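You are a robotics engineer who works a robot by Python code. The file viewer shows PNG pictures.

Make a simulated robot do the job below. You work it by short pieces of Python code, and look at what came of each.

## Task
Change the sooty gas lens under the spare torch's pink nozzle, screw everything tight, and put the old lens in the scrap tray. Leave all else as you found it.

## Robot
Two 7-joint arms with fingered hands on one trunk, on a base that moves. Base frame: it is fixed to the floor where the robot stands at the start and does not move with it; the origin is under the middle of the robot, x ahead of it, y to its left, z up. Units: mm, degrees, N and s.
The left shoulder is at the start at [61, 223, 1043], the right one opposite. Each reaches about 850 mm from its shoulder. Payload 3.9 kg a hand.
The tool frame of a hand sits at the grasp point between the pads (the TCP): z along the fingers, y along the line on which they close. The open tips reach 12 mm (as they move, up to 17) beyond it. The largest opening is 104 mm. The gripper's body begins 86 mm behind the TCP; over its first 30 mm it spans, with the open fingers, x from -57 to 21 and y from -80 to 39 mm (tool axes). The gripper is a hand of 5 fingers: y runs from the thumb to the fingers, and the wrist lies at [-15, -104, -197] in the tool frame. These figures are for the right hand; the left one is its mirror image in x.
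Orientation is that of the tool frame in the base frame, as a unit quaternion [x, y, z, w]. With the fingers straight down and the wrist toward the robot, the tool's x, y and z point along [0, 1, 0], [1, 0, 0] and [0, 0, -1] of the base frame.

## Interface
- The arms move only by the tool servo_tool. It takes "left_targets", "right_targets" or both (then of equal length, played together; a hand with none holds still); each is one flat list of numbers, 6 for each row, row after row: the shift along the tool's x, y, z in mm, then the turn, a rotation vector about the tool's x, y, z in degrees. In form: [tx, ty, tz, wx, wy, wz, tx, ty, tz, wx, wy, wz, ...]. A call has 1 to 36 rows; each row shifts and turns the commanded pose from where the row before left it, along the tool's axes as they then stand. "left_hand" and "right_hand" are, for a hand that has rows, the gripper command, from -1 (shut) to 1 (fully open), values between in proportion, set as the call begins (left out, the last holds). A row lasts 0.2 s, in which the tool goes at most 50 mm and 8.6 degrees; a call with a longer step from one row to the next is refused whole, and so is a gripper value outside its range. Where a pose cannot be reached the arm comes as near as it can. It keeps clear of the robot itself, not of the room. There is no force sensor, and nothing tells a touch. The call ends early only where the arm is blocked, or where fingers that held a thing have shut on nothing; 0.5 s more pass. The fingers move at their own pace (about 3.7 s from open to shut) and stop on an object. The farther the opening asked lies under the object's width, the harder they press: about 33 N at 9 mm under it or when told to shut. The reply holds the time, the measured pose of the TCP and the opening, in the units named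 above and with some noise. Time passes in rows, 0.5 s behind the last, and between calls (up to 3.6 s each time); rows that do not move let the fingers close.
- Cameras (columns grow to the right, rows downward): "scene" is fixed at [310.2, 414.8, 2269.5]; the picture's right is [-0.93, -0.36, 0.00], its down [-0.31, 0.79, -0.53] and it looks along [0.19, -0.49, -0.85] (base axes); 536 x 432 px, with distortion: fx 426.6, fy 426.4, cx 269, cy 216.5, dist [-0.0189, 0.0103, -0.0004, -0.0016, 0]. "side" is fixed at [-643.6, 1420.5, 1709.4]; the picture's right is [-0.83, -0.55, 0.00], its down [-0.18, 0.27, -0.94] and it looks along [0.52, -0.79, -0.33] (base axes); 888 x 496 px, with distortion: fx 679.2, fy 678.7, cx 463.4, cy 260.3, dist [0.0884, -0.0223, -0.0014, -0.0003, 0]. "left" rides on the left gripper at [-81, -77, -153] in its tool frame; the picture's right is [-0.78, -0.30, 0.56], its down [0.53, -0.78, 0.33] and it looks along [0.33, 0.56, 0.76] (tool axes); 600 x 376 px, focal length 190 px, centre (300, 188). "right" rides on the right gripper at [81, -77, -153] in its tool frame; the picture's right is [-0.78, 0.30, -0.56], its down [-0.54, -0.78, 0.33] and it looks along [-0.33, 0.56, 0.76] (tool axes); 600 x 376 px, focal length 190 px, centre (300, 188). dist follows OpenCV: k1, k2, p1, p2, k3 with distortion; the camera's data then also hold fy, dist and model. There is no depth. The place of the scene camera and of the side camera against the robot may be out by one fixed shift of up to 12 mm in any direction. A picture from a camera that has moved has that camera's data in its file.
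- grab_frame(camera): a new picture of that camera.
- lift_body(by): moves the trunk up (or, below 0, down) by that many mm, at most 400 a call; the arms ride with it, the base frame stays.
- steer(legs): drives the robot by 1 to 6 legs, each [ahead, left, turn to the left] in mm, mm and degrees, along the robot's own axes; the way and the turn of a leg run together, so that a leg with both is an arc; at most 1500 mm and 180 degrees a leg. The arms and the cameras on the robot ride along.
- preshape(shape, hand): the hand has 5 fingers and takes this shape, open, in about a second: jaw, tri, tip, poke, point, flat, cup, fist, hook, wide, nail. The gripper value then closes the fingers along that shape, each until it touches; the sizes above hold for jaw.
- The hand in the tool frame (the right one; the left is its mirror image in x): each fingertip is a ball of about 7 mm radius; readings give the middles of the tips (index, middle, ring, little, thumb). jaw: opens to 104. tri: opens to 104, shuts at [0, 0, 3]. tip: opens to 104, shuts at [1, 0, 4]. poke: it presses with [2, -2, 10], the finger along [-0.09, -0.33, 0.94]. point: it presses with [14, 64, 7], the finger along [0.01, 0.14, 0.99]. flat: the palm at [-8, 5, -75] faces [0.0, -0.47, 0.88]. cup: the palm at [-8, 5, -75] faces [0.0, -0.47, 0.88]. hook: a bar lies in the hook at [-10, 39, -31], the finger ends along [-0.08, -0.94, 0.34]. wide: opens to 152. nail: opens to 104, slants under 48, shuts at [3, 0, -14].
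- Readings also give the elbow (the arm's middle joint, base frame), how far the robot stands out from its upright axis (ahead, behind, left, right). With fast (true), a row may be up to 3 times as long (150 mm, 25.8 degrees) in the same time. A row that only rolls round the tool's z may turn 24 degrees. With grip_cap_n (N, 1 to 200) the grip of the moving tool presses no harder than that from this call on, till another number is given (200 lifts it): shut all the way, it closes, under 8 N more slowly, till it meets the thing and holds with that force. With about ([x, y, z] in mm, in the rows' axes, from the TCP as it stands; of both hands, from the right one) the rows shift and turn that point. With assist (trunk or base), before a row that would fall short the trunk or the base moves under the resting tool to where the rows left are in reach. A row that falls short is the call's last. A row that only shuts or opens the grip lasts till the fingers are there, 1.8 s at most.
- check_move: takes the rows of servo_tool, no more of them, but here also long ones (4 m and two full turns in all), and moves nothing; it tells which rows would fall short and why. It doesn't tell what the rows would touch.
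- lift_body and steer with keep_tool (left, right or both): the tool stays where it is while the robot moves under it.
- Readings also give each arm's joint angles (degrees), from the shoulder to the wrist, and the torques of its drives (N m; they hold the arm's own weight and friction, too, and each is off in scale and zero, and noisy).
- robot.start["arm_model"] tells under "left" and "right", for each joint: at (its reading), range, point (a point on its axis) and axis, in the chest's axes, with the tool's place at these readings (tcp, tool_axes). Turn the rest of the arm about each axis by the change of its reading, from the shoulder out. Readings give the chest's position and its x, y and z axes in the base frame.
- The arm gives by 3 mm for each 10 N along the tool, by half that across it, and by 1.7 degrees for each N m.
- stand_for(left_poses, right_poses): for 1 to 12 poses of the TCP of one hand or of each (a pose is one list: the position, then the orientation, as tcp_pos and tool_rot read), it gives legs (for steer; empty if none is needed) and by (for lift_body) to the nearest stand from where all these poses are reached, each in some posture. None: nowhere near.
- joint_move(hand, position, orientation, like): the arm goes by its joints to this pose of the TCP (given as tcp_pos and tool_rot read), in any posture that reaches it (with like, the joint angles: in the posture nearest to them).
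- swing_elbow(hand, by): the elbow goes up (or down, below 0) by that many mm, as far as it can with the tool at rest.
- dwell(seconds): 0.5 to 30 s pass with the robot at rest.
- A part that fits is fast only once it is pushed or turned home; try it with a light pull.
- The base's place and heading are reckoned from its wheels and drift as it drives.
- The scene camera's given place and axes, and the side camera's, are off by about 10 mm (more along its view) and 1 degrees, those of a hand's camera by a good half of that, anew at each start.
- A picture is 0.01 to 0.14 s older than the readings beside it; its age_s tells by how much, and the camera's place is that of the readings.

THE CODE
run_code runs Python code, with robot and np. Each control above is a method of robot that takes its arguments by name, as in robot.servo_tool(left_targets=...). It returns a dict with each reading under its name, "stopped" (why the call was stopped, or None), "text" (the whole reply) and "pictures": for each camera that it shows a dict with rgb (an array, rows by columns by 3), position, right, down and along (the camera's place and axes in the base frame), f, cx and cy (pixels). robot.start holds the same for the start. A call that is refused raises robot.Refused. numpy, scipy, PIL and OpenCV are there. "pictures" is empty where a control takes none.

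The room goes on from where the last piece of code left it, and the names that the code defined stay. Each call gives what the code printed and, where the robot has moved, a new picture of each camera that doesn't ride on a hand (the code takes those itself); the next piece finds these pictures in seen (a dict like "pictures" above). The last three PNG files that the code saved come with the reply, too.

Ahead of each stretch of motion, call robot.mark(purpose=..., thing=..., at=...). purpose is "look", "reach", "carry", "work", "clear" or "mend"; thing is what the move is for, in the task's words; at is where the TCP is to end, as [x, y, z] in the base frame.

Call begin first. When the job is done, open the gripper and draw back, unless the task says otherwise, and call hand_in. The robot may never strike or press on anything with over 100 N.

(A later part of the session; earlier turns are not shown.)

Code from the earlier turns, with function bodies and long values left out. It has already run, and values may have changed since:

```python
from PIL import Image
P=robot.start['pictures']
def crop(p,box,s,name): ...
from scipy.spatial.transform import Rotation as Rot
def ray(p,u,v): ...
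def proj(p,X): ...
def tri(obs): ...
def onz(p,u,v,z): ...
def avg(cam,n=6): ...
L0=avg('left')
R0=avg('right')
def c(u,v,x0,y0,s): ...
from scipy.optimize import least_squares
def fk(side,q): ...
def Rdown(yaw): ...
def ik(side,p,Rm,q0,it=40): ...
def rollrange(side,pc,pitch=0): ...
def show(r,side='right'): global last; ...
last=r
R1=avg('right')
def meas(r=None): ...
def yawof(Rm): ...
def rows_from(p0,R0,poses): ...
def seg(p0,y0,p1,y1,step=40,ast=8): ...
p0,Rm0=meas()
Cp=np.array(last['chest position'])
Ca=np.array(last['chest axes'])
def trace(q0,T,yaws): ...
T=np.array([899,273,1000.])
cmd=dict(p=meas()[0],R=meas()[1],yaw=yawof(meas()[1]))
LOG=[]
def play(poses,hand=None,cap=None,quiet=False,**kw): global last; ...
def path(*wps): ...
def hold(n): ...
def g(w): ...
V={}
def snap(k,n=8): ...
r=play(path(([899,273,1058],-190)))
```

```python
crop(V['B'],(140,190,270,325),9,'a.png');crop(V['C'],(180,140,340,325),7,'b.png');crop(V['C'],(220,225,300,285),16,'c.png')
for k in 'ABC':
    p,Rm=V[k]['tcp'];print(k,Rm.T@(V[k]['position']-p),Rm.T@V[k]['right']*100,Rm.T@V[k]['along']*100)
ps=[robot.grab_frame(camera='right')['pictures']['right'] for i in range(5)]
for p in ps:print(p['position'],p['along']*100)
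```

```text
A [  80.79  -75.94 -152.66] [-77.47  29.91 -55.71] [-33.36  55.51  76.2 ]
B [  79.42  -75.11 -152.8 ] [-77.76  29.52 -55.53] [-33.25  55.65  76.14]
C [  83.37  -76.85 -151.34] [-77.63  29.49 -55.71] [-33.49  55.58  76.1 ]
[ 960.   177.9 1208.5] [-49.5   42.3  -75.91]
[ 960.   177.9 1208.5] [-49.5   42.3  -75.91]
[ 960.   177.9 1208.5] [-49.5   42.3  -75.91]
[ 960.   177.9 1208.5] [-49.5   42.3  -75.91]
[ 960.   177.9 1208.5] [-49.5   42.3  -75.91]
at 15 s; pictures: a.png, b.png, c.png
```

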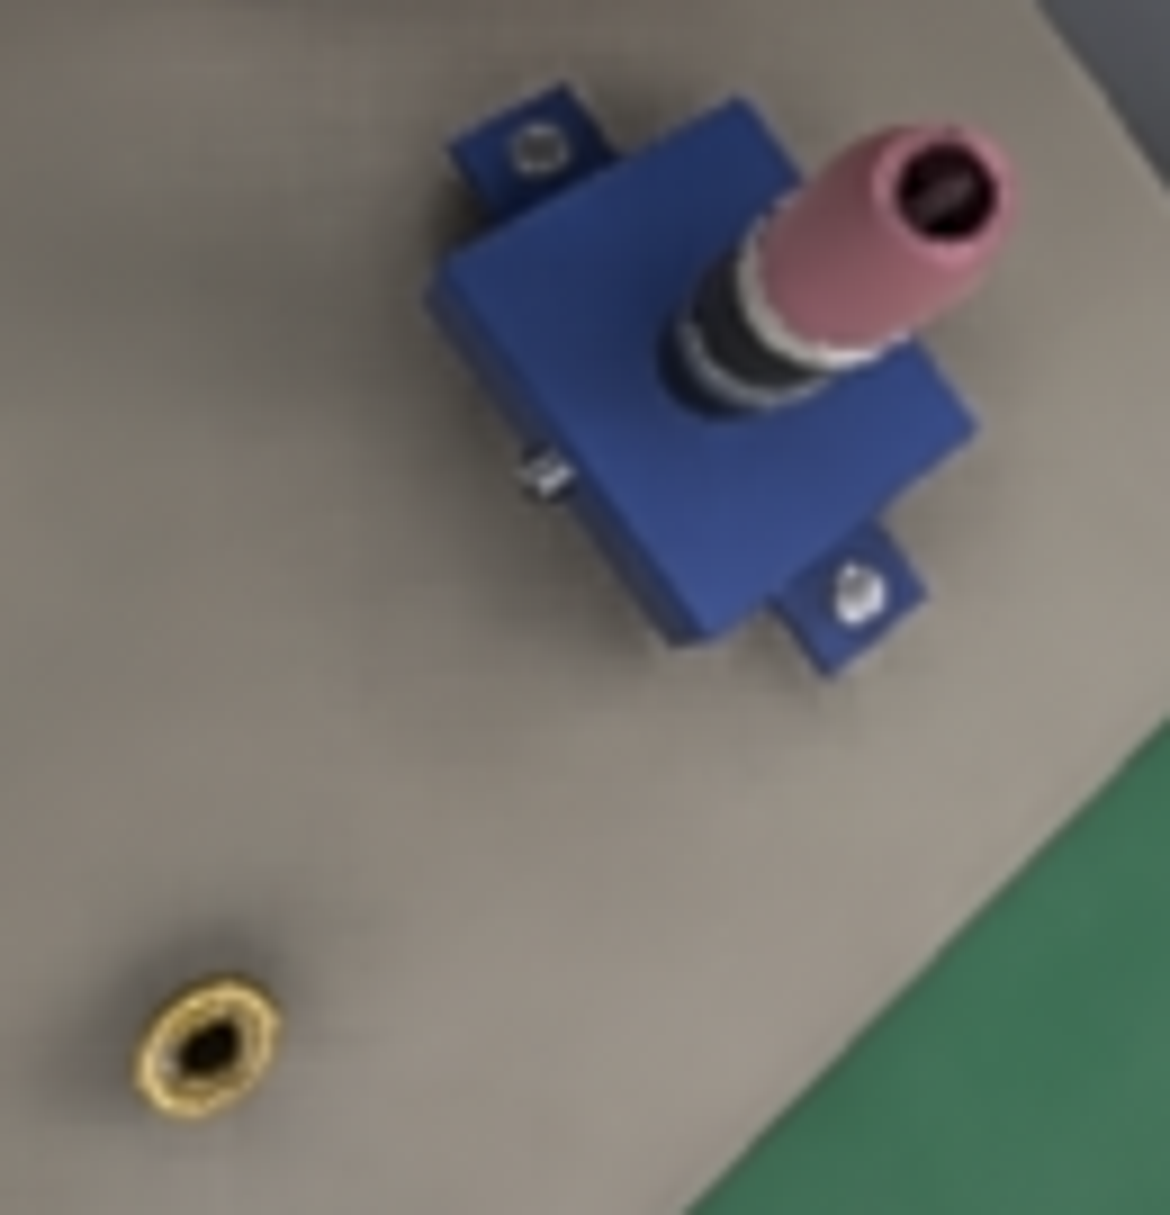

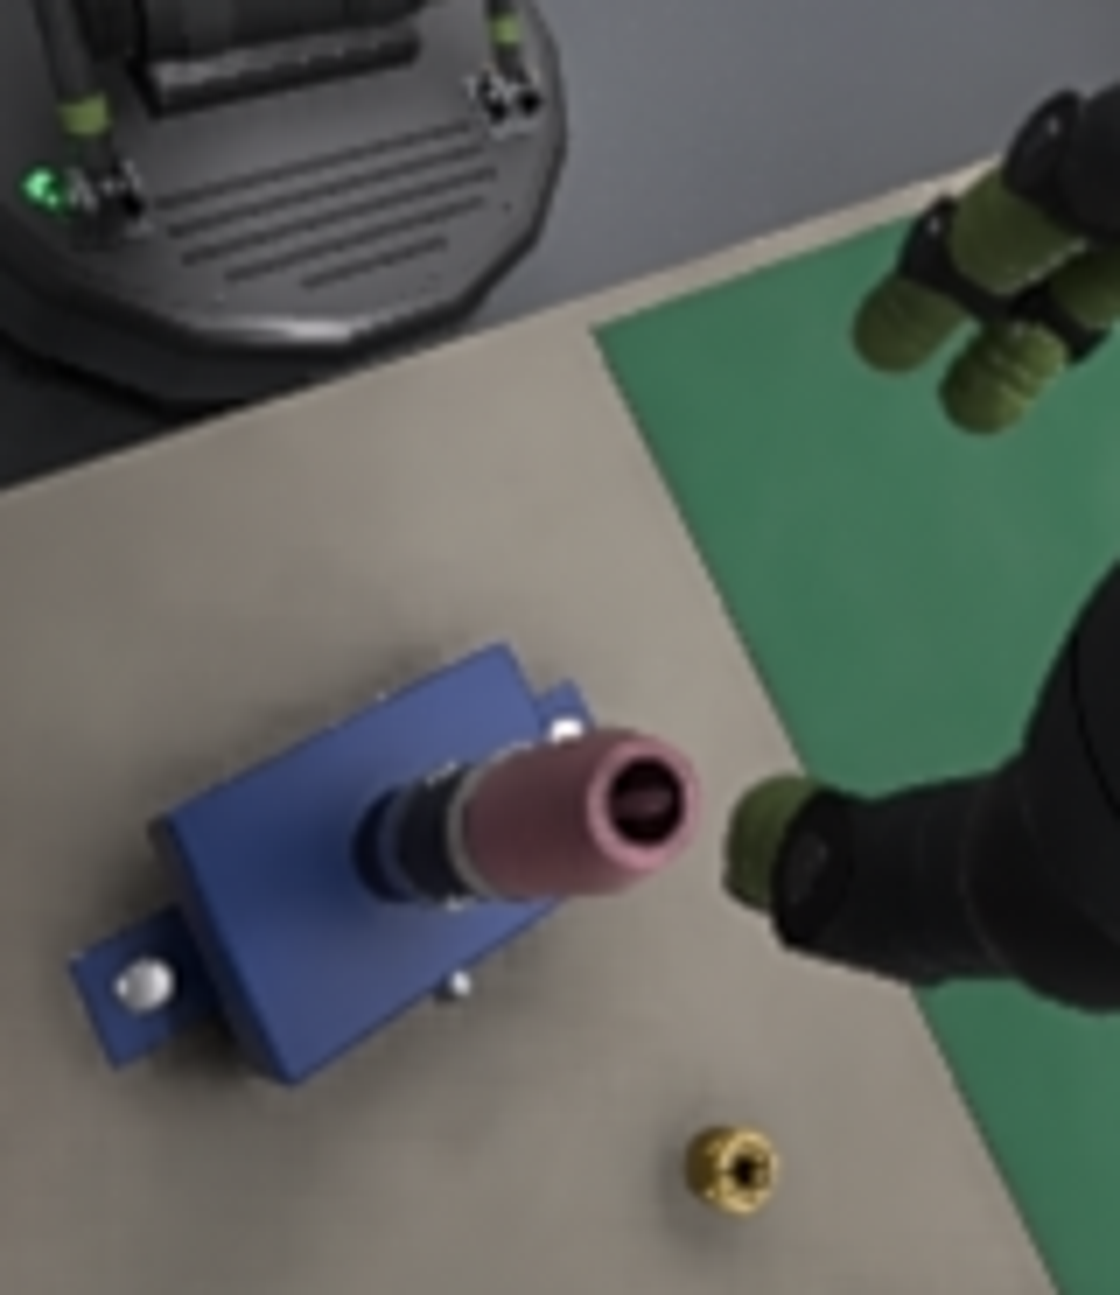

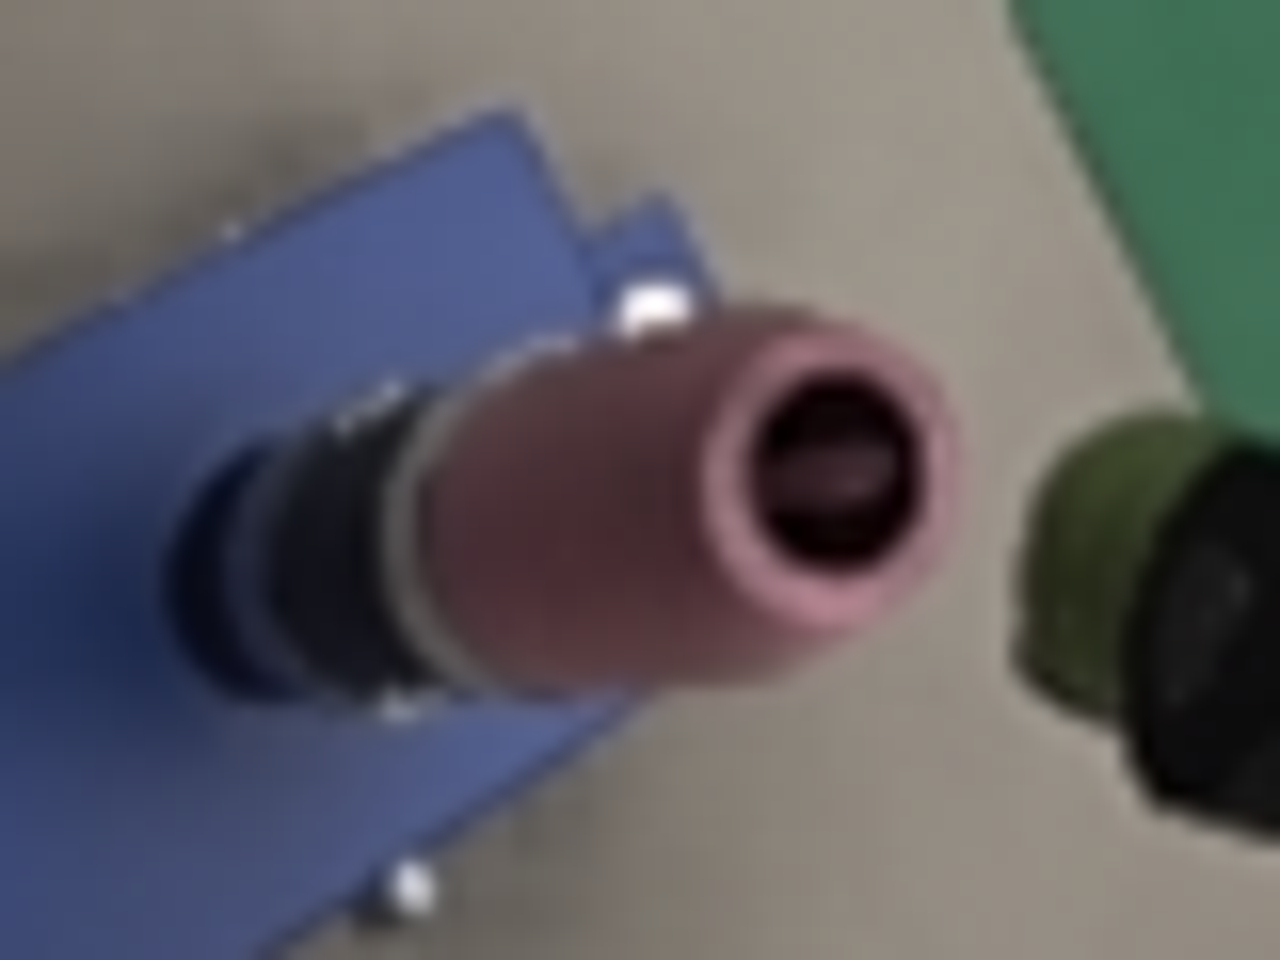

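```python
V['R1']=R1
# nominal mount (tool frame)
def camR(p): return np.stack([p['right'],p['down'],p['along']],1)
def orth(M): U,_,Vt=np.linalg.svd(M);return U@Vt
Rs=Rot.from_quat(robot.start['right_tool_rot']).as_matrix()
print(Rs.T@(P['right']['position']-robot.start['right_tcp_pos']),Rs.T@camR(P['right'])*100)
Rl=Rot.from_quat(robot.start['left_tool_rot']).as_matrix()
print(Rl.T@(P['left']['position']-robot.start['left_tcp_pos']),Rl.T@camR(P['left'])*100)
for k in 'ABC':
    p,Rm=V[k]['cmd'];print(k,Rm.T@(V[k]['position']-p),(Rm.T@camR(V[k])*100).T.ravel())
cA=lambda u,v:c(u,v,170,130,8);cB=lambda u,v:c(u,v,140,190,9);cC=lambda u,v:c(u,v,180,140,7);cF=lambda u,v:c(u,v,0,0,2.5)
OBS={'top':{'A':cA(960,449),'B':cB(946,191),'C':c(836,471,220,225,16)},
'lens':{'A':cA(297,434),'B':cB(208,1048),'C':cC(744,1169),'R1':cF(778,587)},
's1':{'A':cA(595,760),'B':cB(859,593)},'s2':{'B':cB(540,148),'C':cC(145,985)},
'c1':{'A':cA(742,432),'B':cB(440,270),'C':cC(293,1085)},'c2':{'A':cA(565,632),'B':cB(706,640)},
'c3':{'A':cA(735,775),'B':cB(980,427),'C':cC(507,641)},'c4':{'B':cB(741,93),'C':cC(165,819)},
't1':{'A':cA(529,760),'B':cB(829,679)},'t2':{'A':cA(598,817),'B':cB(929,594),'C':cC(572,678)},
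't3':{'B':cB(446,150),'C':cC(116,1070)},'t4':{'B':cB(563,83),'C':cC(68,962)},
'mat':{'A':cF(651,701),'B':cF(727,621),'C':cC(591,329),'R1':cF(671,719)}}
for k,o in OBS.items(): print(k,tri([(V[v],*uv) for v,uv in o.items()]))
```

```text
[  81.52  -76.72 -152.58] [[-77.51 -53.54 -33.54]
 [ 29.61 -77.67  55.59]
 [-55.82  33.15  76.06]]
[ -80.64  -76.2  -153.77] [[-77.43  53.58  33.68]
 [-29.64 -77.72  55.5 ]
 [ 55.91  33.    76.07]]
A [  81.81  -76.33 -152.6 ] [-77.41  30.09 -55.69 -53.77 -77.68  32.77 -33.4   55.32  76.32]
B [  80.15  -75.68 -153.1 ] [-77.69  29.34 -55.72 -53.38 -77.62  33.55 -33.41  55.8   75.96]
C [  83.06  -76.59 -150.5 ] [-77.72  29.44 -55.61 -53.54 -77.37  33.85 -33.06  56.09  75.91]
top (array([ 925.71,  266.6 , 1015.35]), [1.8, 0.9, 1.0])
lens (array([976.86, 373.37, 882.44]), [1.6, 0.2, 0.4, 1.2])
s1 (array([889.48, 304.94, 875.83]), [0.4, 0.4])
s2 (array([960.88, 228.34, 875.22]), [0.2, 0.2])
c1 (array([973.66, 258.77, 897.09]), [1.0, 0.4, 0.6])
c2 (array([920.03, 315.5 , 895.27]), [0.5, 0.5])
c3 (array([877.33, 275.43, 897.43]), [1.5, 0.9, 0.7])
c4 (array([931.35, 217.31, 897.  ]), [0.2, 0.2])
t1 (array([891.91, 320.55, 871.97]), [0.7, 0.7])
t2 (array([874.34, 303.82, 870.69]), [1.2, 0.4, 0.8])
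t3 (array([976.22, 229.93, 869.18]), [0.3, 0.3])
t4 (array([959.25, 213.24, 870.45]), [0.1, 0.1])
mat (array([774.35, 283.64, 869.  ]), [0.0, 0.9, 1.6, 2.3])
at 15 s; pictures: none, as the robot has not moved
```

```python
Mp=np.array([81.1,-76.6,-153.0]);MR=orth(np.array([[-77.55,-53.55,-33.4],[29.62,-77.68,55.55],[-55.8,33.1,76.1]]))
def tcp_of(v):
    Rm=orth(camR(v))@MR.T;return v['position']-Rm@Mp,Rm
for k in 'ABC':
    p,Rm=tcp_of(V[k]);print(k,p,V[k]['tcp'][0],np.degrees(Rm[:2,2]))
def camof(p,Rm,m):
    Rc=Rm@MR@Rot.from_rotvec(np.radians(m[3:6])).as_matrix()
    return dict(position=p+Rm@(Mp+m[:3]),right=Rc[:,0],down=Rc[:,1],along=Rc[:,2],f=189.5,cx=299.5,cy=187.5)
def pj(cm,X):
    X=np.asarray(X,float)-cm['position'];z=X@cm['along']
    return np.stack([cm['f']*(X@cm['right'])/z+cm['cx'],cm['f']*(X@cm['down'])/z+cm['cy']],-1)
TIPO=[(np.array([9.2,36.5,3.8]),cC(893,333)),(np.array([-8.2,37.2,3.7]),cC(982,393))]
def bundle(OBS,usetips=True):
    names=list(OBS);views=sorted({v for o in OBS.values() for v in o})
    X0=np.array([tri([(V[v],*uv) for v,uv in OBS[k].items()])[0] for k in names])
    T0={v:tcp_of(V[v]) for v in views}
    def unpack(x):
        m=x[:6];dv=x[6:6+6*len(views)].reshape(-1,6);X=x[6+6*len(views):].reshape(-1,3)
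        cams={v:camof(T0[v][0]+d[:3],Rot.from_rotvec(np.radians(d[3:])).as_matrix()@T0[v][1],m) for v,d in zip(views,dv)}
        return m,dv,X,cams
    def res(x):
        m,dv,X,cams=unpack(x)
        out=[m[:3]/4,m[3:]/0.5,(dv[:,:3]/0.4).ravel(),(dv[:,3:]/0.1).ravel()]
        for k,Xk in zip(names,X):
            for v,uv in OBS[k].items(): out.append((pj(cams[v],Xk)-uv)/(0.2 if k in('top',) else 0.35))
        if usetips:
            ct=camof(np.zeros(3),np.eye(3),m)
            for Xt,uv in TIPO: out.append((pj(ct,Xt)-uv)/0.8)
        return np.concatenate(out)
    s=least_squares(res,np.r_[np.zeros(6+6*len(views)),X0.ravel()],loss='soft_l1')
    m,dv,X,cams=unpack(s.x);sd=np.sqrt(np.diag(np.linalg.inv(s.jac.T@s.jac)))
    print('cost',s.cost,'m',m,'sd',sd[:6]);print(dv)
    for k,Xk,e in zip(names,X,sd[6+6*len(views):].reshape(-1,3)):print(k,Xk,e)
    ct=camof(np.zeros(3),np.eye(3),m);print('tips',[pj(ct,a)-b for a,b in TIPO])
    return m,dict(zip(names,X)),cams
m,X,cams=bundle(OBS,False)
m,X,cams=bundle(OBS,True)
print('block centre',(X['c1']+X['c2']+X['c3']+X['c4'])/4,(X['s1']+X['s2'])/2)
```

```text
A [ 850.3   335.74 1119.34] [ 849.9  336.2 1119.8] [-0.23  0.1 ]
B [ 886.8   286.95 1075.24] [ 888.5  288.1 1075.6] [ 0.03 -0.24]
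C [ 897.44  270.5  1055.64] [ 897.6  272.8 1057.3] [-0.39 -0.18]
cost 6.17595365401713 m [ 1.34 -0.23  0.14 -0.09  0.56  0.7 ] sd [1.65 1.61 4.   0.2  0.35 0.33]
[[-0.17 -0.02 -0.03  0.02 -0.   -0.  ]
 [ 0.4  -0.1  -0.19 -0.02  0.   -0.  ]
 [-0.13  0.18  0.16  0.    0.01 -0.01]
 [ 0.   -0.05  0.05 -0.03 -0.02 -0.  ]]
top [ 925.07  265.89 1017.37] [0.77 0.69 4.71]
lens [976.99 370.23 888.92] [1.32 1.7  5.96]
s1 [889.13 303.92 879.48] [0.72 0.87 6.18]
s2 [959.31 228.06 880.83] [1.4  1.09 6.26]
c1 [972.09 257.52 901.94] [1.39 1.05 5.86]
c2 [919.69 314.02 898.49] [0.84 0.99 5.93]
c3 [877.05 275.47 902.36] [0.6  0.61 5.79]
c4 [930.23 217.53 902.06] [1.16 1.04 6.02]
t1 [891.72 319.28 875.6 ] [0.73 0.91 6.17]
t2 [874.51 303.59 876.25] [0.6  0.64 6.08]
t3 [974.51 229.33 874.87] [1.58 1.16 6.34]
t4 [957.47 213.21 876.32] [1.45 1.18 6.35]
mat [774.8  284.63 874.17] [1.02 0.73 5.85]
tips [array([-6.59,  2.96]), array([-7.06,  1.93])]
cost 9.090359689342066 m [ 2.23 -0.94 10.41 -0.07  0.57  0.65] sd [1.53 1.64 2.08 0.21 0.35 0.34]
[[-0.23 -0.11  0.    0.    0.   -0.01]
 [ 0.23 -0.1  -0.17 -0.02  0.    0.  ]
 [ 0.04  0.26  0.13  0.01  0.01 -0.02]
 [-0.03 -0.02  0.03 -0.01  0.   -0.  ]]
top [ 925.42  265.71 1005.63] [0.78 0.68 1.44]
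lens [977.61 370.79 876.58] [1.35 1.76 3.29]
s1 [889.26 304.   867.07] [0.73 0.89 3.65]
s2 [959.95 227.68 868.22] [1.44 1.09 3.68]
c1 [972.8  257.34 889.5 ] [1.42 1.06 3.1 ]
c2 [920.   314.19 886.14] [0.85 1.02 3.31]
c3 [877.11 275.33 890.01] [0.61 0.62 3.02]
c4 [930.67 217.03 889.57] [1.18 1.04 3.37]
t1 [891.85 319.45 863.18] [0.73 0.94 3.63]
t2 [874.53 303.64 863.79] [0.6  0.66 3.43]
t3 [975.25 228.97 862.23] [1.62 1.16 3.79]
t4 [958.11 212.71 863.68] [1.49 1.18 3.82]
mat [774.39 284.49 862.02] [1.07 0.75 3.22]
tips [array([-0.26, -0.24]), array([-0.51, -0.9 ])]
block centre [925.14 265.97 888.8 ] [924.61 265.84 867.65]
at 15 s; pictures: none, as the robot has not moved
```

```python
from PIL import ImageDraw
def overlay(p,box,s,name,pts=(),lines=(),circ=(),gain=1):
    rgb=np.clip(255*(np.asarray(p['rgb'],float)/255)**(1/gain),0,255)
    im=crop(rgb,box,s,name);d=ImageDraw.Draw(im)
    f=lambda uv:((uv[0]+.5-box[0])*s,(uv[1]+.5-box[1])*s)
    for uv in pts:
        x,y=f(uv);d.line([x-6,y,x+6,y],fill='cyan');d.line([x,y-6,x,y+6],fill='cyan')
    for uv,rr in circ:
        x,y=f(uv);d.ellipse([x-rr*s,y-rr*s,x+rr*s,y+rr*s],outline='red')
    for l in lines: d.line([f(uv) for uv in l],fill='yellow')
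    im.save(name);return im
m0,X0_,cams0=bundle(OBS,False)
def tipc(cm,tips): return [(pj(cm,t),7*189.5/((t-cm['position'])@cm['along'])) for t in np.array(tips)]
ct=camof(np.zeros(3),np.eye(3),m0)
overlay(V['A'],(260,150,380,300),7,'a.png',circ=tipc(ct,V['A']['tips']),gain=1.5)
overlay(R0,(260,150,380,310),7,'b.png',circ=tipc(ct,robot.start['right_fingertips']),gain=1.5)
cl=dict(position=Rl.T@(P['left']['position']-robot.start['left_tcp_pos']),right=Rl.T@P['left']['right'],down=Rl.T@P['left']['down'],along=Rl.T@P['left']['along'],f=189.5,cx=299.5,cy=187.5)
overlay(L0,(220,150,340,310),7,'c.png',circ=tipc(cl,robot.start['left_fingertips']),gain=1.5)
```

```text
cost 6.17595365401713 m [ 1.34 -0.23  0.14 -0.09  0.56  0.7 ] sd [1.65 1.61 4.   0.2  0.35 0.33]
[[-0.17 -0.02 -0.03  0.02 -0.   -0.  ]
 [ 0.4  -0.1  -0.19 -0.02  0.   -0.  ]
 [-0.13  0.18  0.16  0.    0.01 -0.01]
 [ 0.   -0.05  0.05 -0.03 -0.02 -0.  ]]
top [ 925.07  265.89 1017.37] [0.77 0.69 4.71]
lens [976.99 370.23 888.92] [1.32 1.7  5.96]
s1 [889.13 303.92 879.48] [0.72 0.87 6.18]
s2 [959.31 228.06 880.83] [1.4  1.09 6.26]
c1 [972.09 257.52 901.94] [1.39 1.05 5.86]
c2 [919.69 314.02 898.49] [0.84 0.99 5.93]
c3 [877.05 275.47 902.36] [0.6  0.61 5.79]
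c4 [930.23 217.53 902.06] [1.16 1.04 6.02]
t1 [891.72 319.28 875.6 ] [0.73 0.91 6.17]
t2 [874.51 303.59 876.25] [0.6  0.64 6.08]
t3 [974.51 229.33 874.87] [1.58 1.16 6.34]
t4 [957.47 213.21 876.32] [1.45 1.18 6.35]
mat [774.8  284.63 874.17] [1.02 0.73 5.85]
tips [array([-6.59,  2.96]), array([-7.06,  1.93])]
at 15 s; pictures: a.png, b.png, c.png
```

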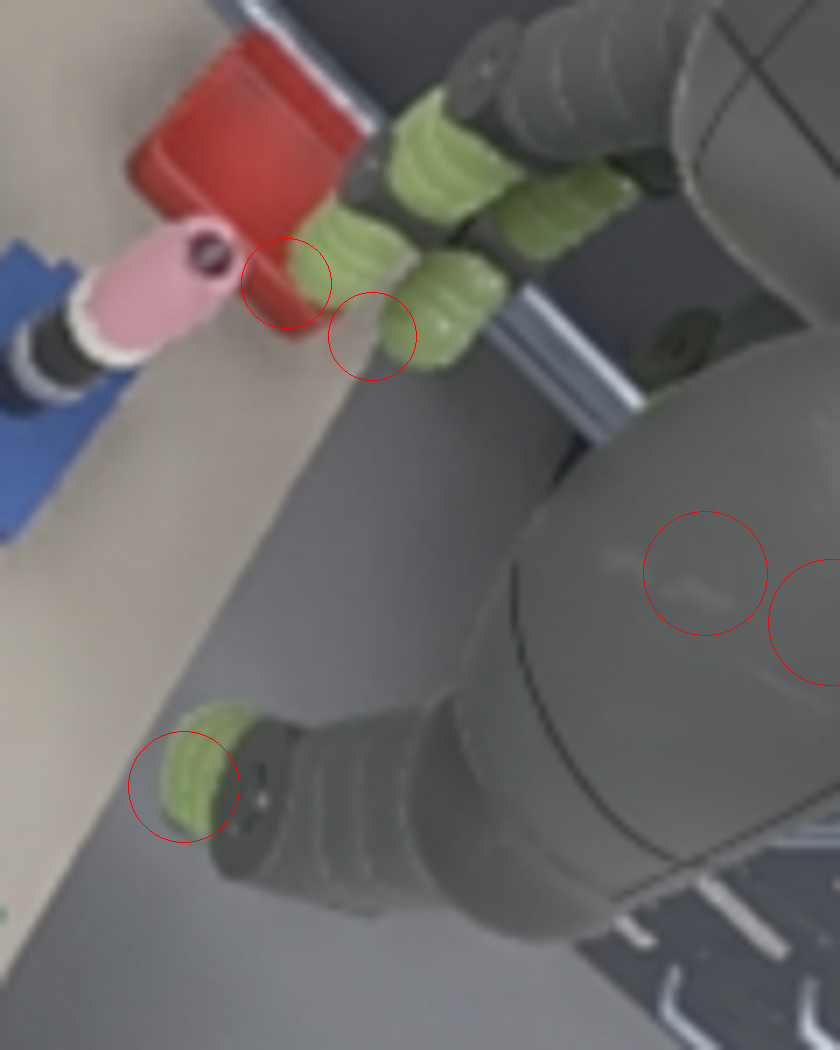

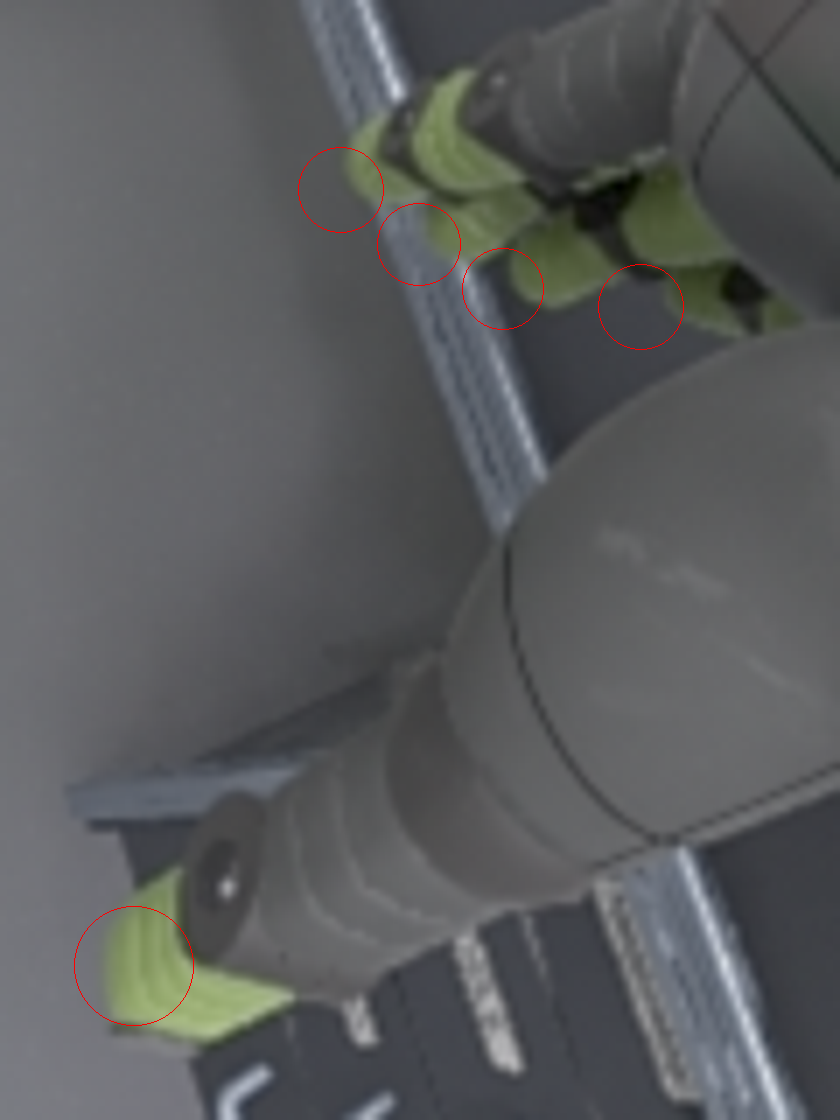

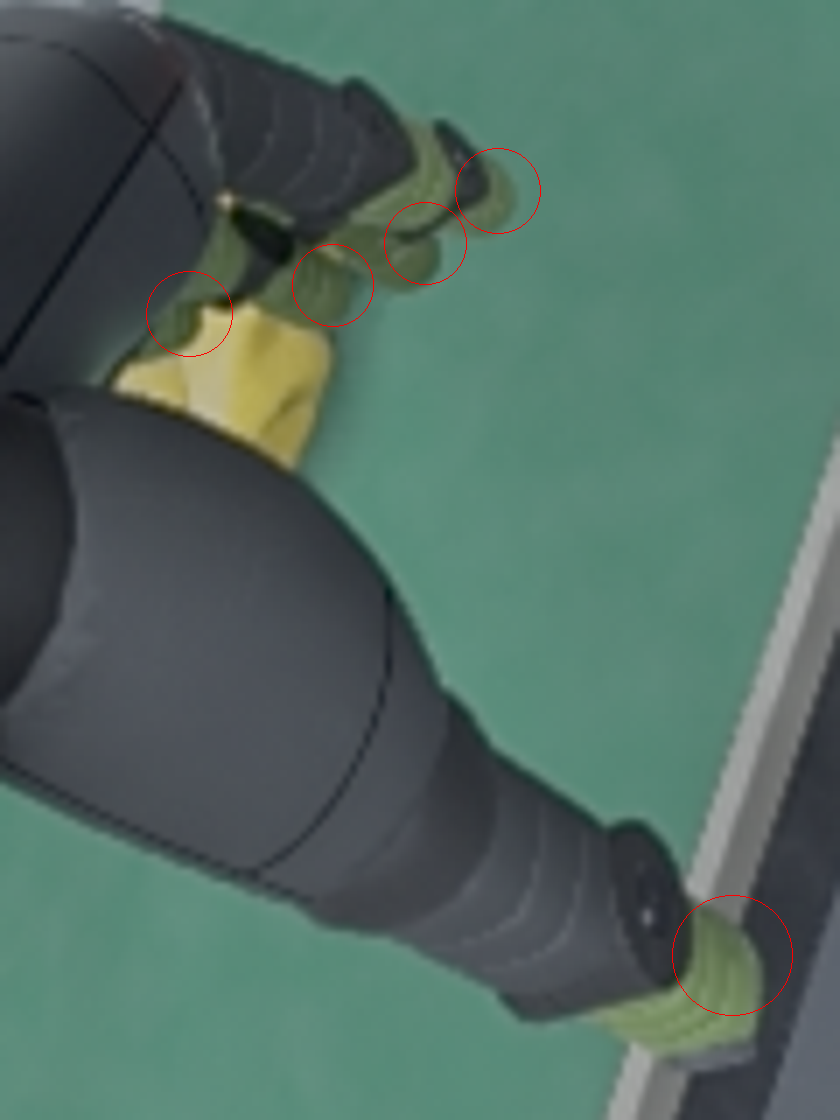

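```python
def circle(cn,r,n=60):
    a=np.linspace(0,2*np.pi,n);return np.array(cn)+np.stack([r*np.cos(a),r*np.sin(a),0*a],1)
ax=np.array([925.1,265.9]);zt0=X0_['top'][2]
prof=[(0,6),(0,9),(-12,12),(-47,12),(-53,13),(-116,10)]
ims=[]
for k,box in(('A',(250,170,310,220)),('C',(222,230,282,280))):
    ims.append(overlay(V[k],box,14,'t.png',lines=[pj(cams0[k],circle([*ax,zt0+dz],r)) for dz,r in prof],gain=1.4))
def hcat(ims,name):
    W=sum(i.width for i in ims);H=max(i.height for i in ims);o=Image.new('RGB',(W,H));x=0
    for i in ims:o.paste(i,(x,0));x+=i.width
    o.save(name)
hcat(ims,'a.png')
D1=avg('side',12)
p,Rm=tcp_of(V['C']);tipsW=p+V['C']['tips']@Rm.T
off=np.array(c(588,140,150,260,7))-proj(D1,X0_['top']);print(off)
overlay(D1,(200,235,280,345),10,'b.png',pts=[proj(D1,X0_[k])+off for k in('top','c1','c2','c3','c4','t1','t2')],circ=[(proj(D1,t)+off,7*679/2000) for t in tipsW[[0,1,4]]],gain=1.5)
import os;os.remove('t.png')
```

```text
[4.6  1.13]
at 15 s; pictures: a.png, b.png
```

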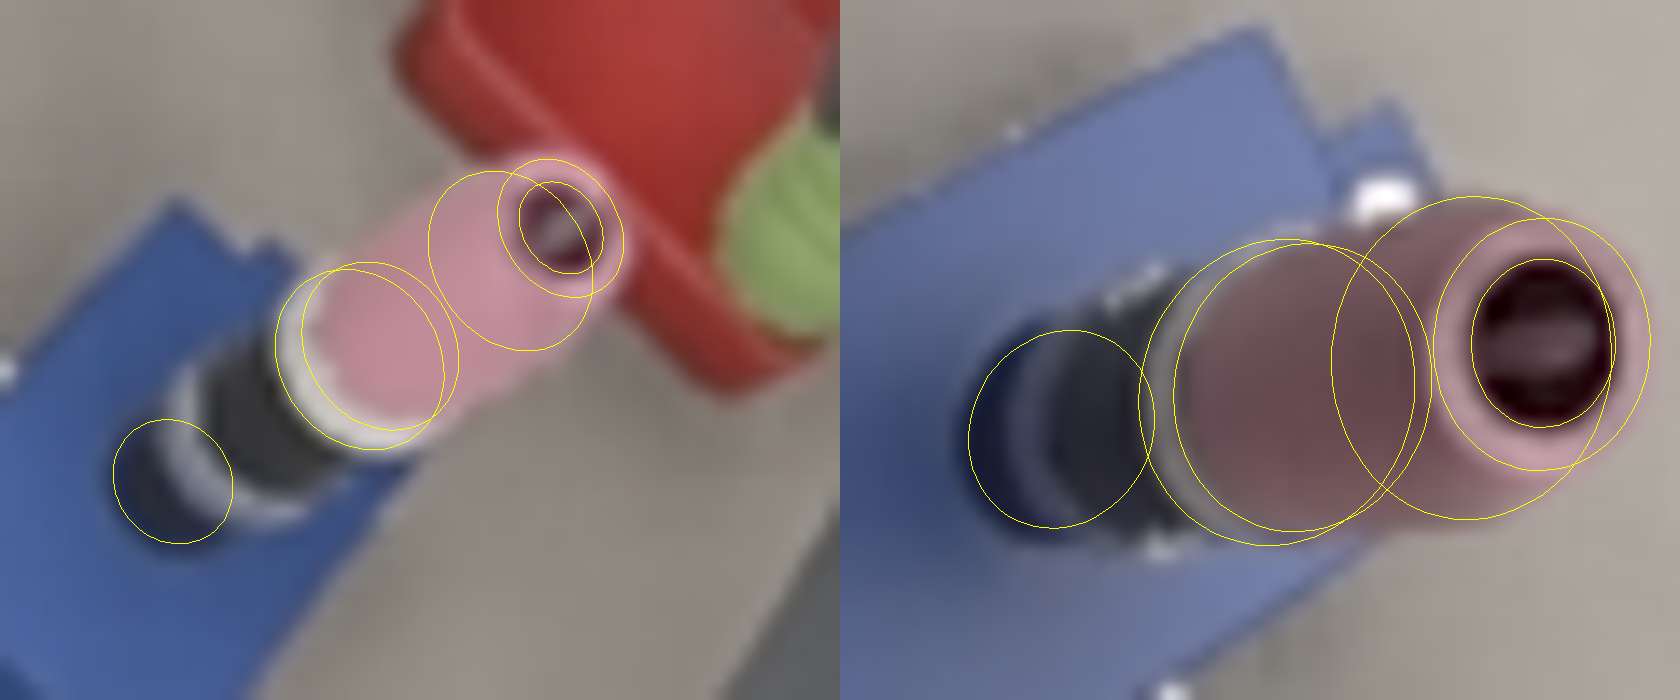

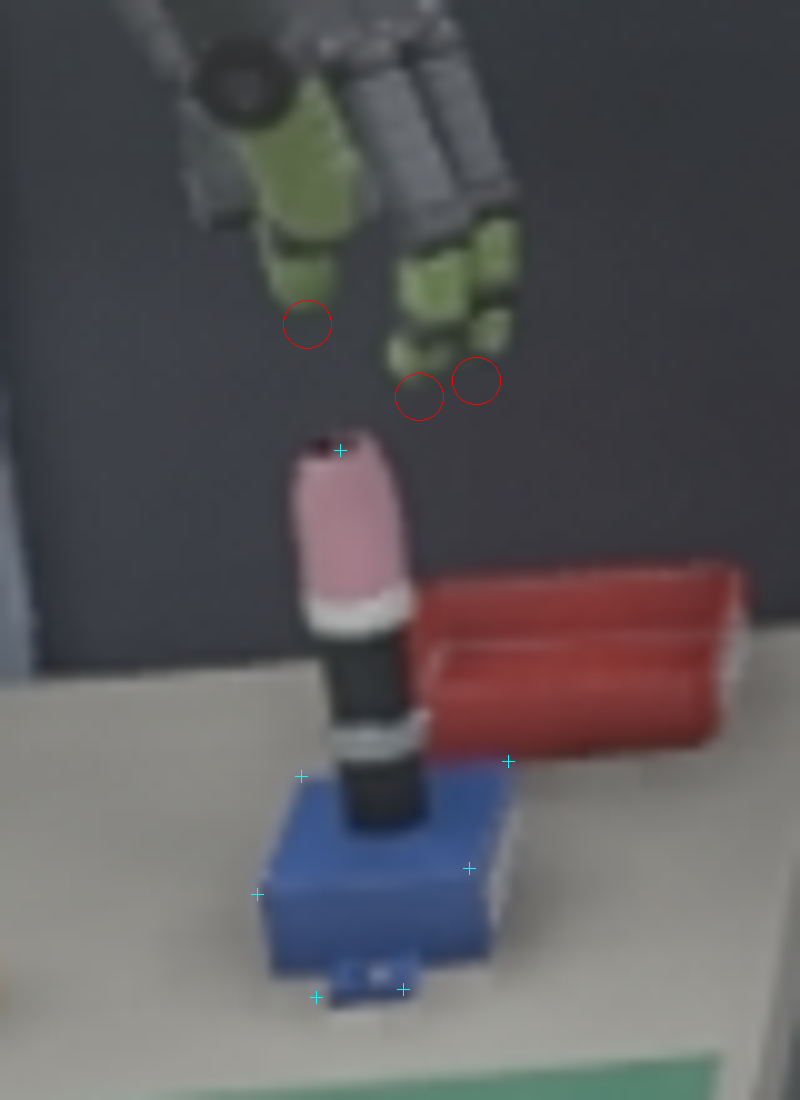

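```python
m,X,cams=bundle(OBS,True)
AX=np.array([925.2,265.8])
def at(z,xy=None): return np.r_[AX if xy is None else xy,z]
robot.mark(purpose='reach',thing='pink nozzle',at=[925,266,985])
r=play(path((at(1028),-190,20),(at(985),-190,15)),hand=g(46));snap('D')
print(tcp_of(V['D'])[0],np.degrees(tcp_of(V['D'])[1][:2,2]))
ZT=X['top'][2]
def view(k,name='a.png',box=(250,170,370,290),s=8,prof=((0,6),(0,9),(-12,12.5),(-46,12.5),(-53,13)),z0=None,xy=None,gain=1.4):
    cm=camof(*tcp_of(V[k]),m);z0=ZT if z0 is None else z0
    a=overlay(V[k],box,s,name,gain=gain)
    b=overlay(V[k],box,s,name,lines=[pj(cm,circle(at(z0+dz,xy),r)) for dz,r in prof],circ=tipc(camof(np.zeros(3),np.eye(3),m),V[k]['tips'][[0,1,4]]),gain=gain)
    hcat([a,b],name)
def sideview(name='b.png',box=(180,240,290,345),s=9):
    d=avg('side',10);overlay(d,box,s,name,gain=1.5);return d
view('D',s=7);SD={};SD['D']=sideview()
```

```text
cost 9.090359689342066 m [ 2.23 -0.94 10.41 -0.07  0.57  0.65] sd [1.53 1.64 2.08 0.21 0.35 0.34]
[[-0.23 -0.11  0.    0.    0.   -0.01]
 [ 0.23 -0.1  -0.17 -0.02  0.    0.  ]
 [ 0.04  0.26  0.13  0.01  0.01 -0.02]
 [-0.03 -0.02  0.03 -0.01  0.   -0.  ]]
top [ 925.42  265.71 1005.63] [0.78 0.68 1.44]
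lens [977.61 370.79 876.58] [1.35 1.76 3.29]
s1 [889.26 304.   867.07] [0.73 0.89 3.65]
s2 [959.95 227.68 868.22] [1.44 1.09 3.68]
c1 [972.8  257.34 889.5 ] [1.42 1.06 3.1 ]
c2 [920.   314.19 886.14] [0.85 1.02 3.31]
c3 [877.11 275.33 890.01] [0.61 0.62 3.02]
c4 [930.67 217.03 889.57] [1.18 1.04 3.37]
t1 [891.85 319.45 863.18] [0.73 0.94 3.63]
t2 [874.53 303.64 863.79] [0.6  0.66 3.43]
t3 [975.25 228.97 862.23] [1.62 1.16 3.79]
t4 [958.11 212.71 863.68] [1.49 1.18 3.82]
mat [774.39 284.49 862.02] [1.07 0.75 3.22]
tips [array([-0.26, -0.24]), array([-0.51, -0.9 ])]
t 16.5 stopped None pos [922.7, 263.9, 984.7] w 45.6
  yaw 170.2 z axis [-0.07  0.09] q [103.3, 39.5, -126.5, 47.1, -32.4, 97.6, 54.8] elbow [812.8, 55.7, 1247.2]
  tq [17.94, -2.16, 4.1, -1.67, 0.58, 0.33, 0.03] tips [[9.2, 30.3, 3.7], [-9.2, 30.5, 4.6], [-24.6, -7.0, -54.8], [-35.8, -7.3, -62.2], [0.1, -31.3, 2.9]]
  cmd [925.2 265.8 985. ] -190.0 err [-2.5 -1.9 -0.3] rot err [0.09 0.07 0.18] w 45.6 None
[921.29 263.57 984.96] [-0.1   0.04]
at 17 s; pictures: scene, side, a.png, b.png
```

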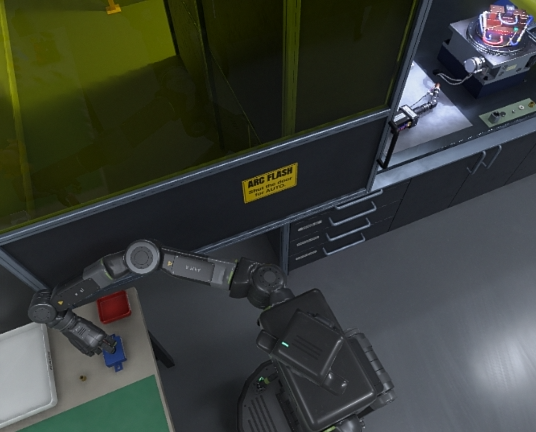

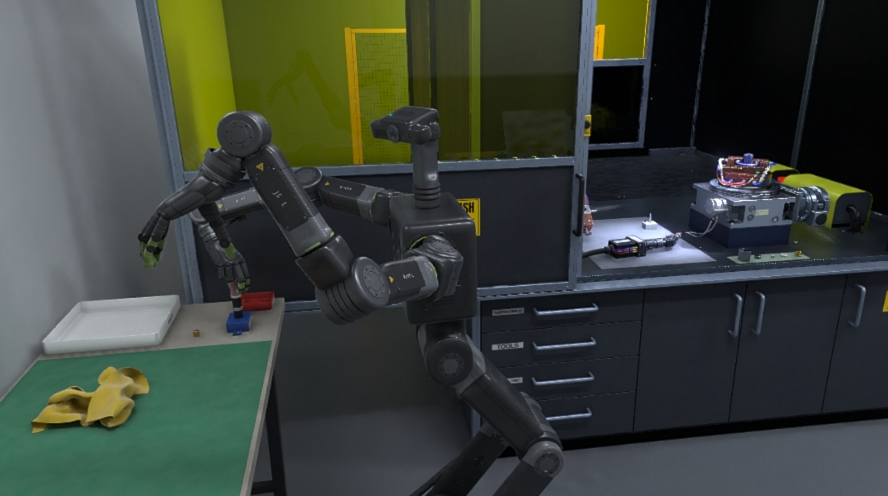

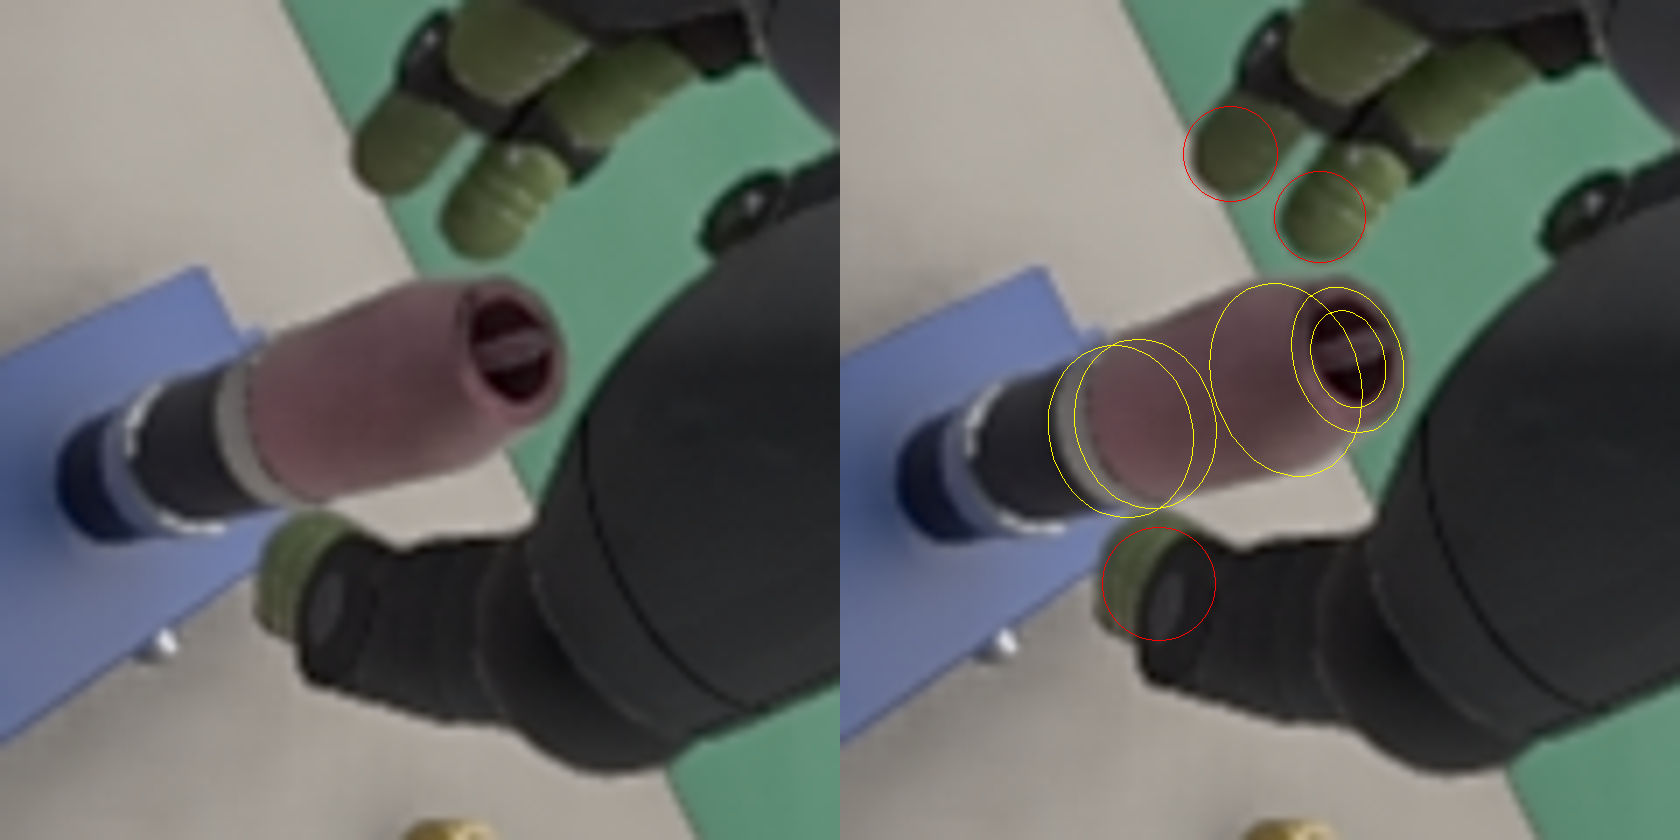

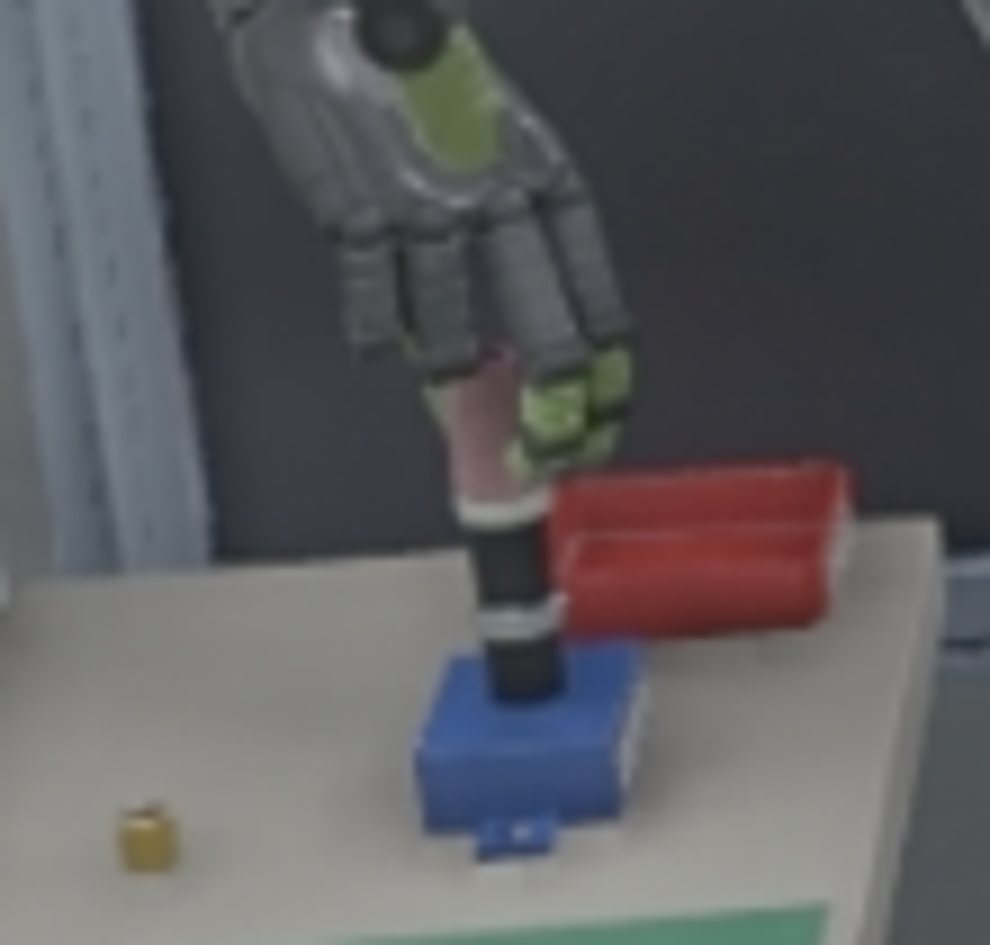

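```python
crop(V['D'],(170,150,350,310),7,'a.png')
cm=camof(*tcp_of(V['D']),m)
uv=c(510,350,250,170,7)
print(onz(cm,*uv,ZT)-tcp_of(V['D'])[0])
print(last['text'])
Cp=np.array(last['chest position']);Ca=np.array(last['chest axes'])
for cm_,r_ in LOG:
    Cp=np.array(r_['chest position']);Ca=np.array(r_['chest axes'])
    print(cm_['p'],r_['right_tcp_pos'],Ca.T@fk('right',r_['right_joint angles'])[0]+Cp,Cp,r_['left_tcp_pos'],r_['robot x, y, heading'])
r=robot.check_move(right_targets=[0,0,0,0,0,0]);print(r['text'])
p,Rm=meas();print(p+np.array(last['right_fingertips'])@Rm.T)
```

```text
[ 2.78  2.25 20.66]
time_s: 16.5
left_tcp_pos: [330.2, 783.0, 1339.0]
left_tool_rot: [0.379, 0.925, 0.0, 0.002]
left_gripper_width: 103.6
left_shape: jaw
left_fingertips: [[-5.5, 58.3, 3.3], [11.3, 59.2, 4.2], [28.2, 59.4, -1.0], [43.8, 56.4, -19.8], [-0.7, -58.7, 2.3]]
left_joint angles: [107.8, 55.0, -42.8, 75.6, 69.5, -115.3, 11.2]
left_joint torques: [15.06, -1.84, 2.79, 1.97, -0.17, 0.87, -0.04]
left_elbow: [118.0, 639.4, 1274.9]
right_tcp_pos: [922.7, 263.9, 984.7]
right_tool_rot: [-0.644, 0.765, 0.001, 0.0]
right_gripper_width: 45.6
right_shape: tri
right_fingertips: [[9.2, 30.3, 3.7], [-9.2, 30.5, 4.6], [-24.6, -7.0, -54.8], [-35.8, -7.3, -62.2], [0.1, -31.3, 2.9]]
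right_joint angles: [103.3, 39.5, -126.5, 47.1, -32.4, 97.6, 54.8]
right_joint torques: [17.94, -2.16, 4.1, -1.67, 0.58, 0.33, 0.03]
right_elbow: [812.8, 55.7, 1247.2]
right joints allow a turn about the tool's z of: [90.0, -250.0]
trunk travel left (down, up): [-318.0, 73.0]
robot x, y, heading: [321.6, 154.9, 45.1]
stands out: [625.0, 356.0, 558.0, 495.0]
chest position: [304.0, 140.1, 1203.8]
chest axes: [[0.7025, 0.7113, -0.0225], [-0.7115, 0.7027, -0.0003], [0.0156, 0.0163, 0.9997]]
[ 850.  335. 1120.] [849.9, 336.2, 1119.8] [ 849.21  334.02 1119.83] [ 302.6  140.1 1202.9] [329.1, 783.6, 1338.6] [321.6, 154.9, 45.1]
[ 888.  288. 1075.] [888.5, 288.1, 1075.6] [ 886.89  285.64 1075.59] [ 302.8  140.4 1203.9] [329.3, 783.4, 1338.7] [321.6, 154.9, 45.1]
[ 899.  273. 1058.] [897.6, 272.8, 1057.3] [ 897.34  270.36 1057.8 ] [ 303.7  140.  1203.8] [329.5, 783.1, 1338.9] [321.6, 154.9, 45.1]
[925.2 265.8 985. ] [922.7, 263.9, 984.7] [922.81 263.37 986.38] [ 304.   140.1 1203.8] [330.2, 783.0, 1339.0] [321.6, 154.9, 45.1]
every row is in reach
right fingertips at the last pose, as now bent (base frame): [[893.0, 261.0, 981.0], [896.0, 279.0, 981.0], [935.0, 288.0, 1040.0], [938.0, 299.0, 1047.0], [955.0, 259.0, 982.0]]
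[[ 891.27  260.01  981.03]
 [ 894.21  278.17  980.16]
 [ 933.86  286.86 1039.52]
 [ 936.08  297.84 1046.93]
 [ 953.52  258.47  981.75]]
at 17 s; pictures: scene, side, a.png
```

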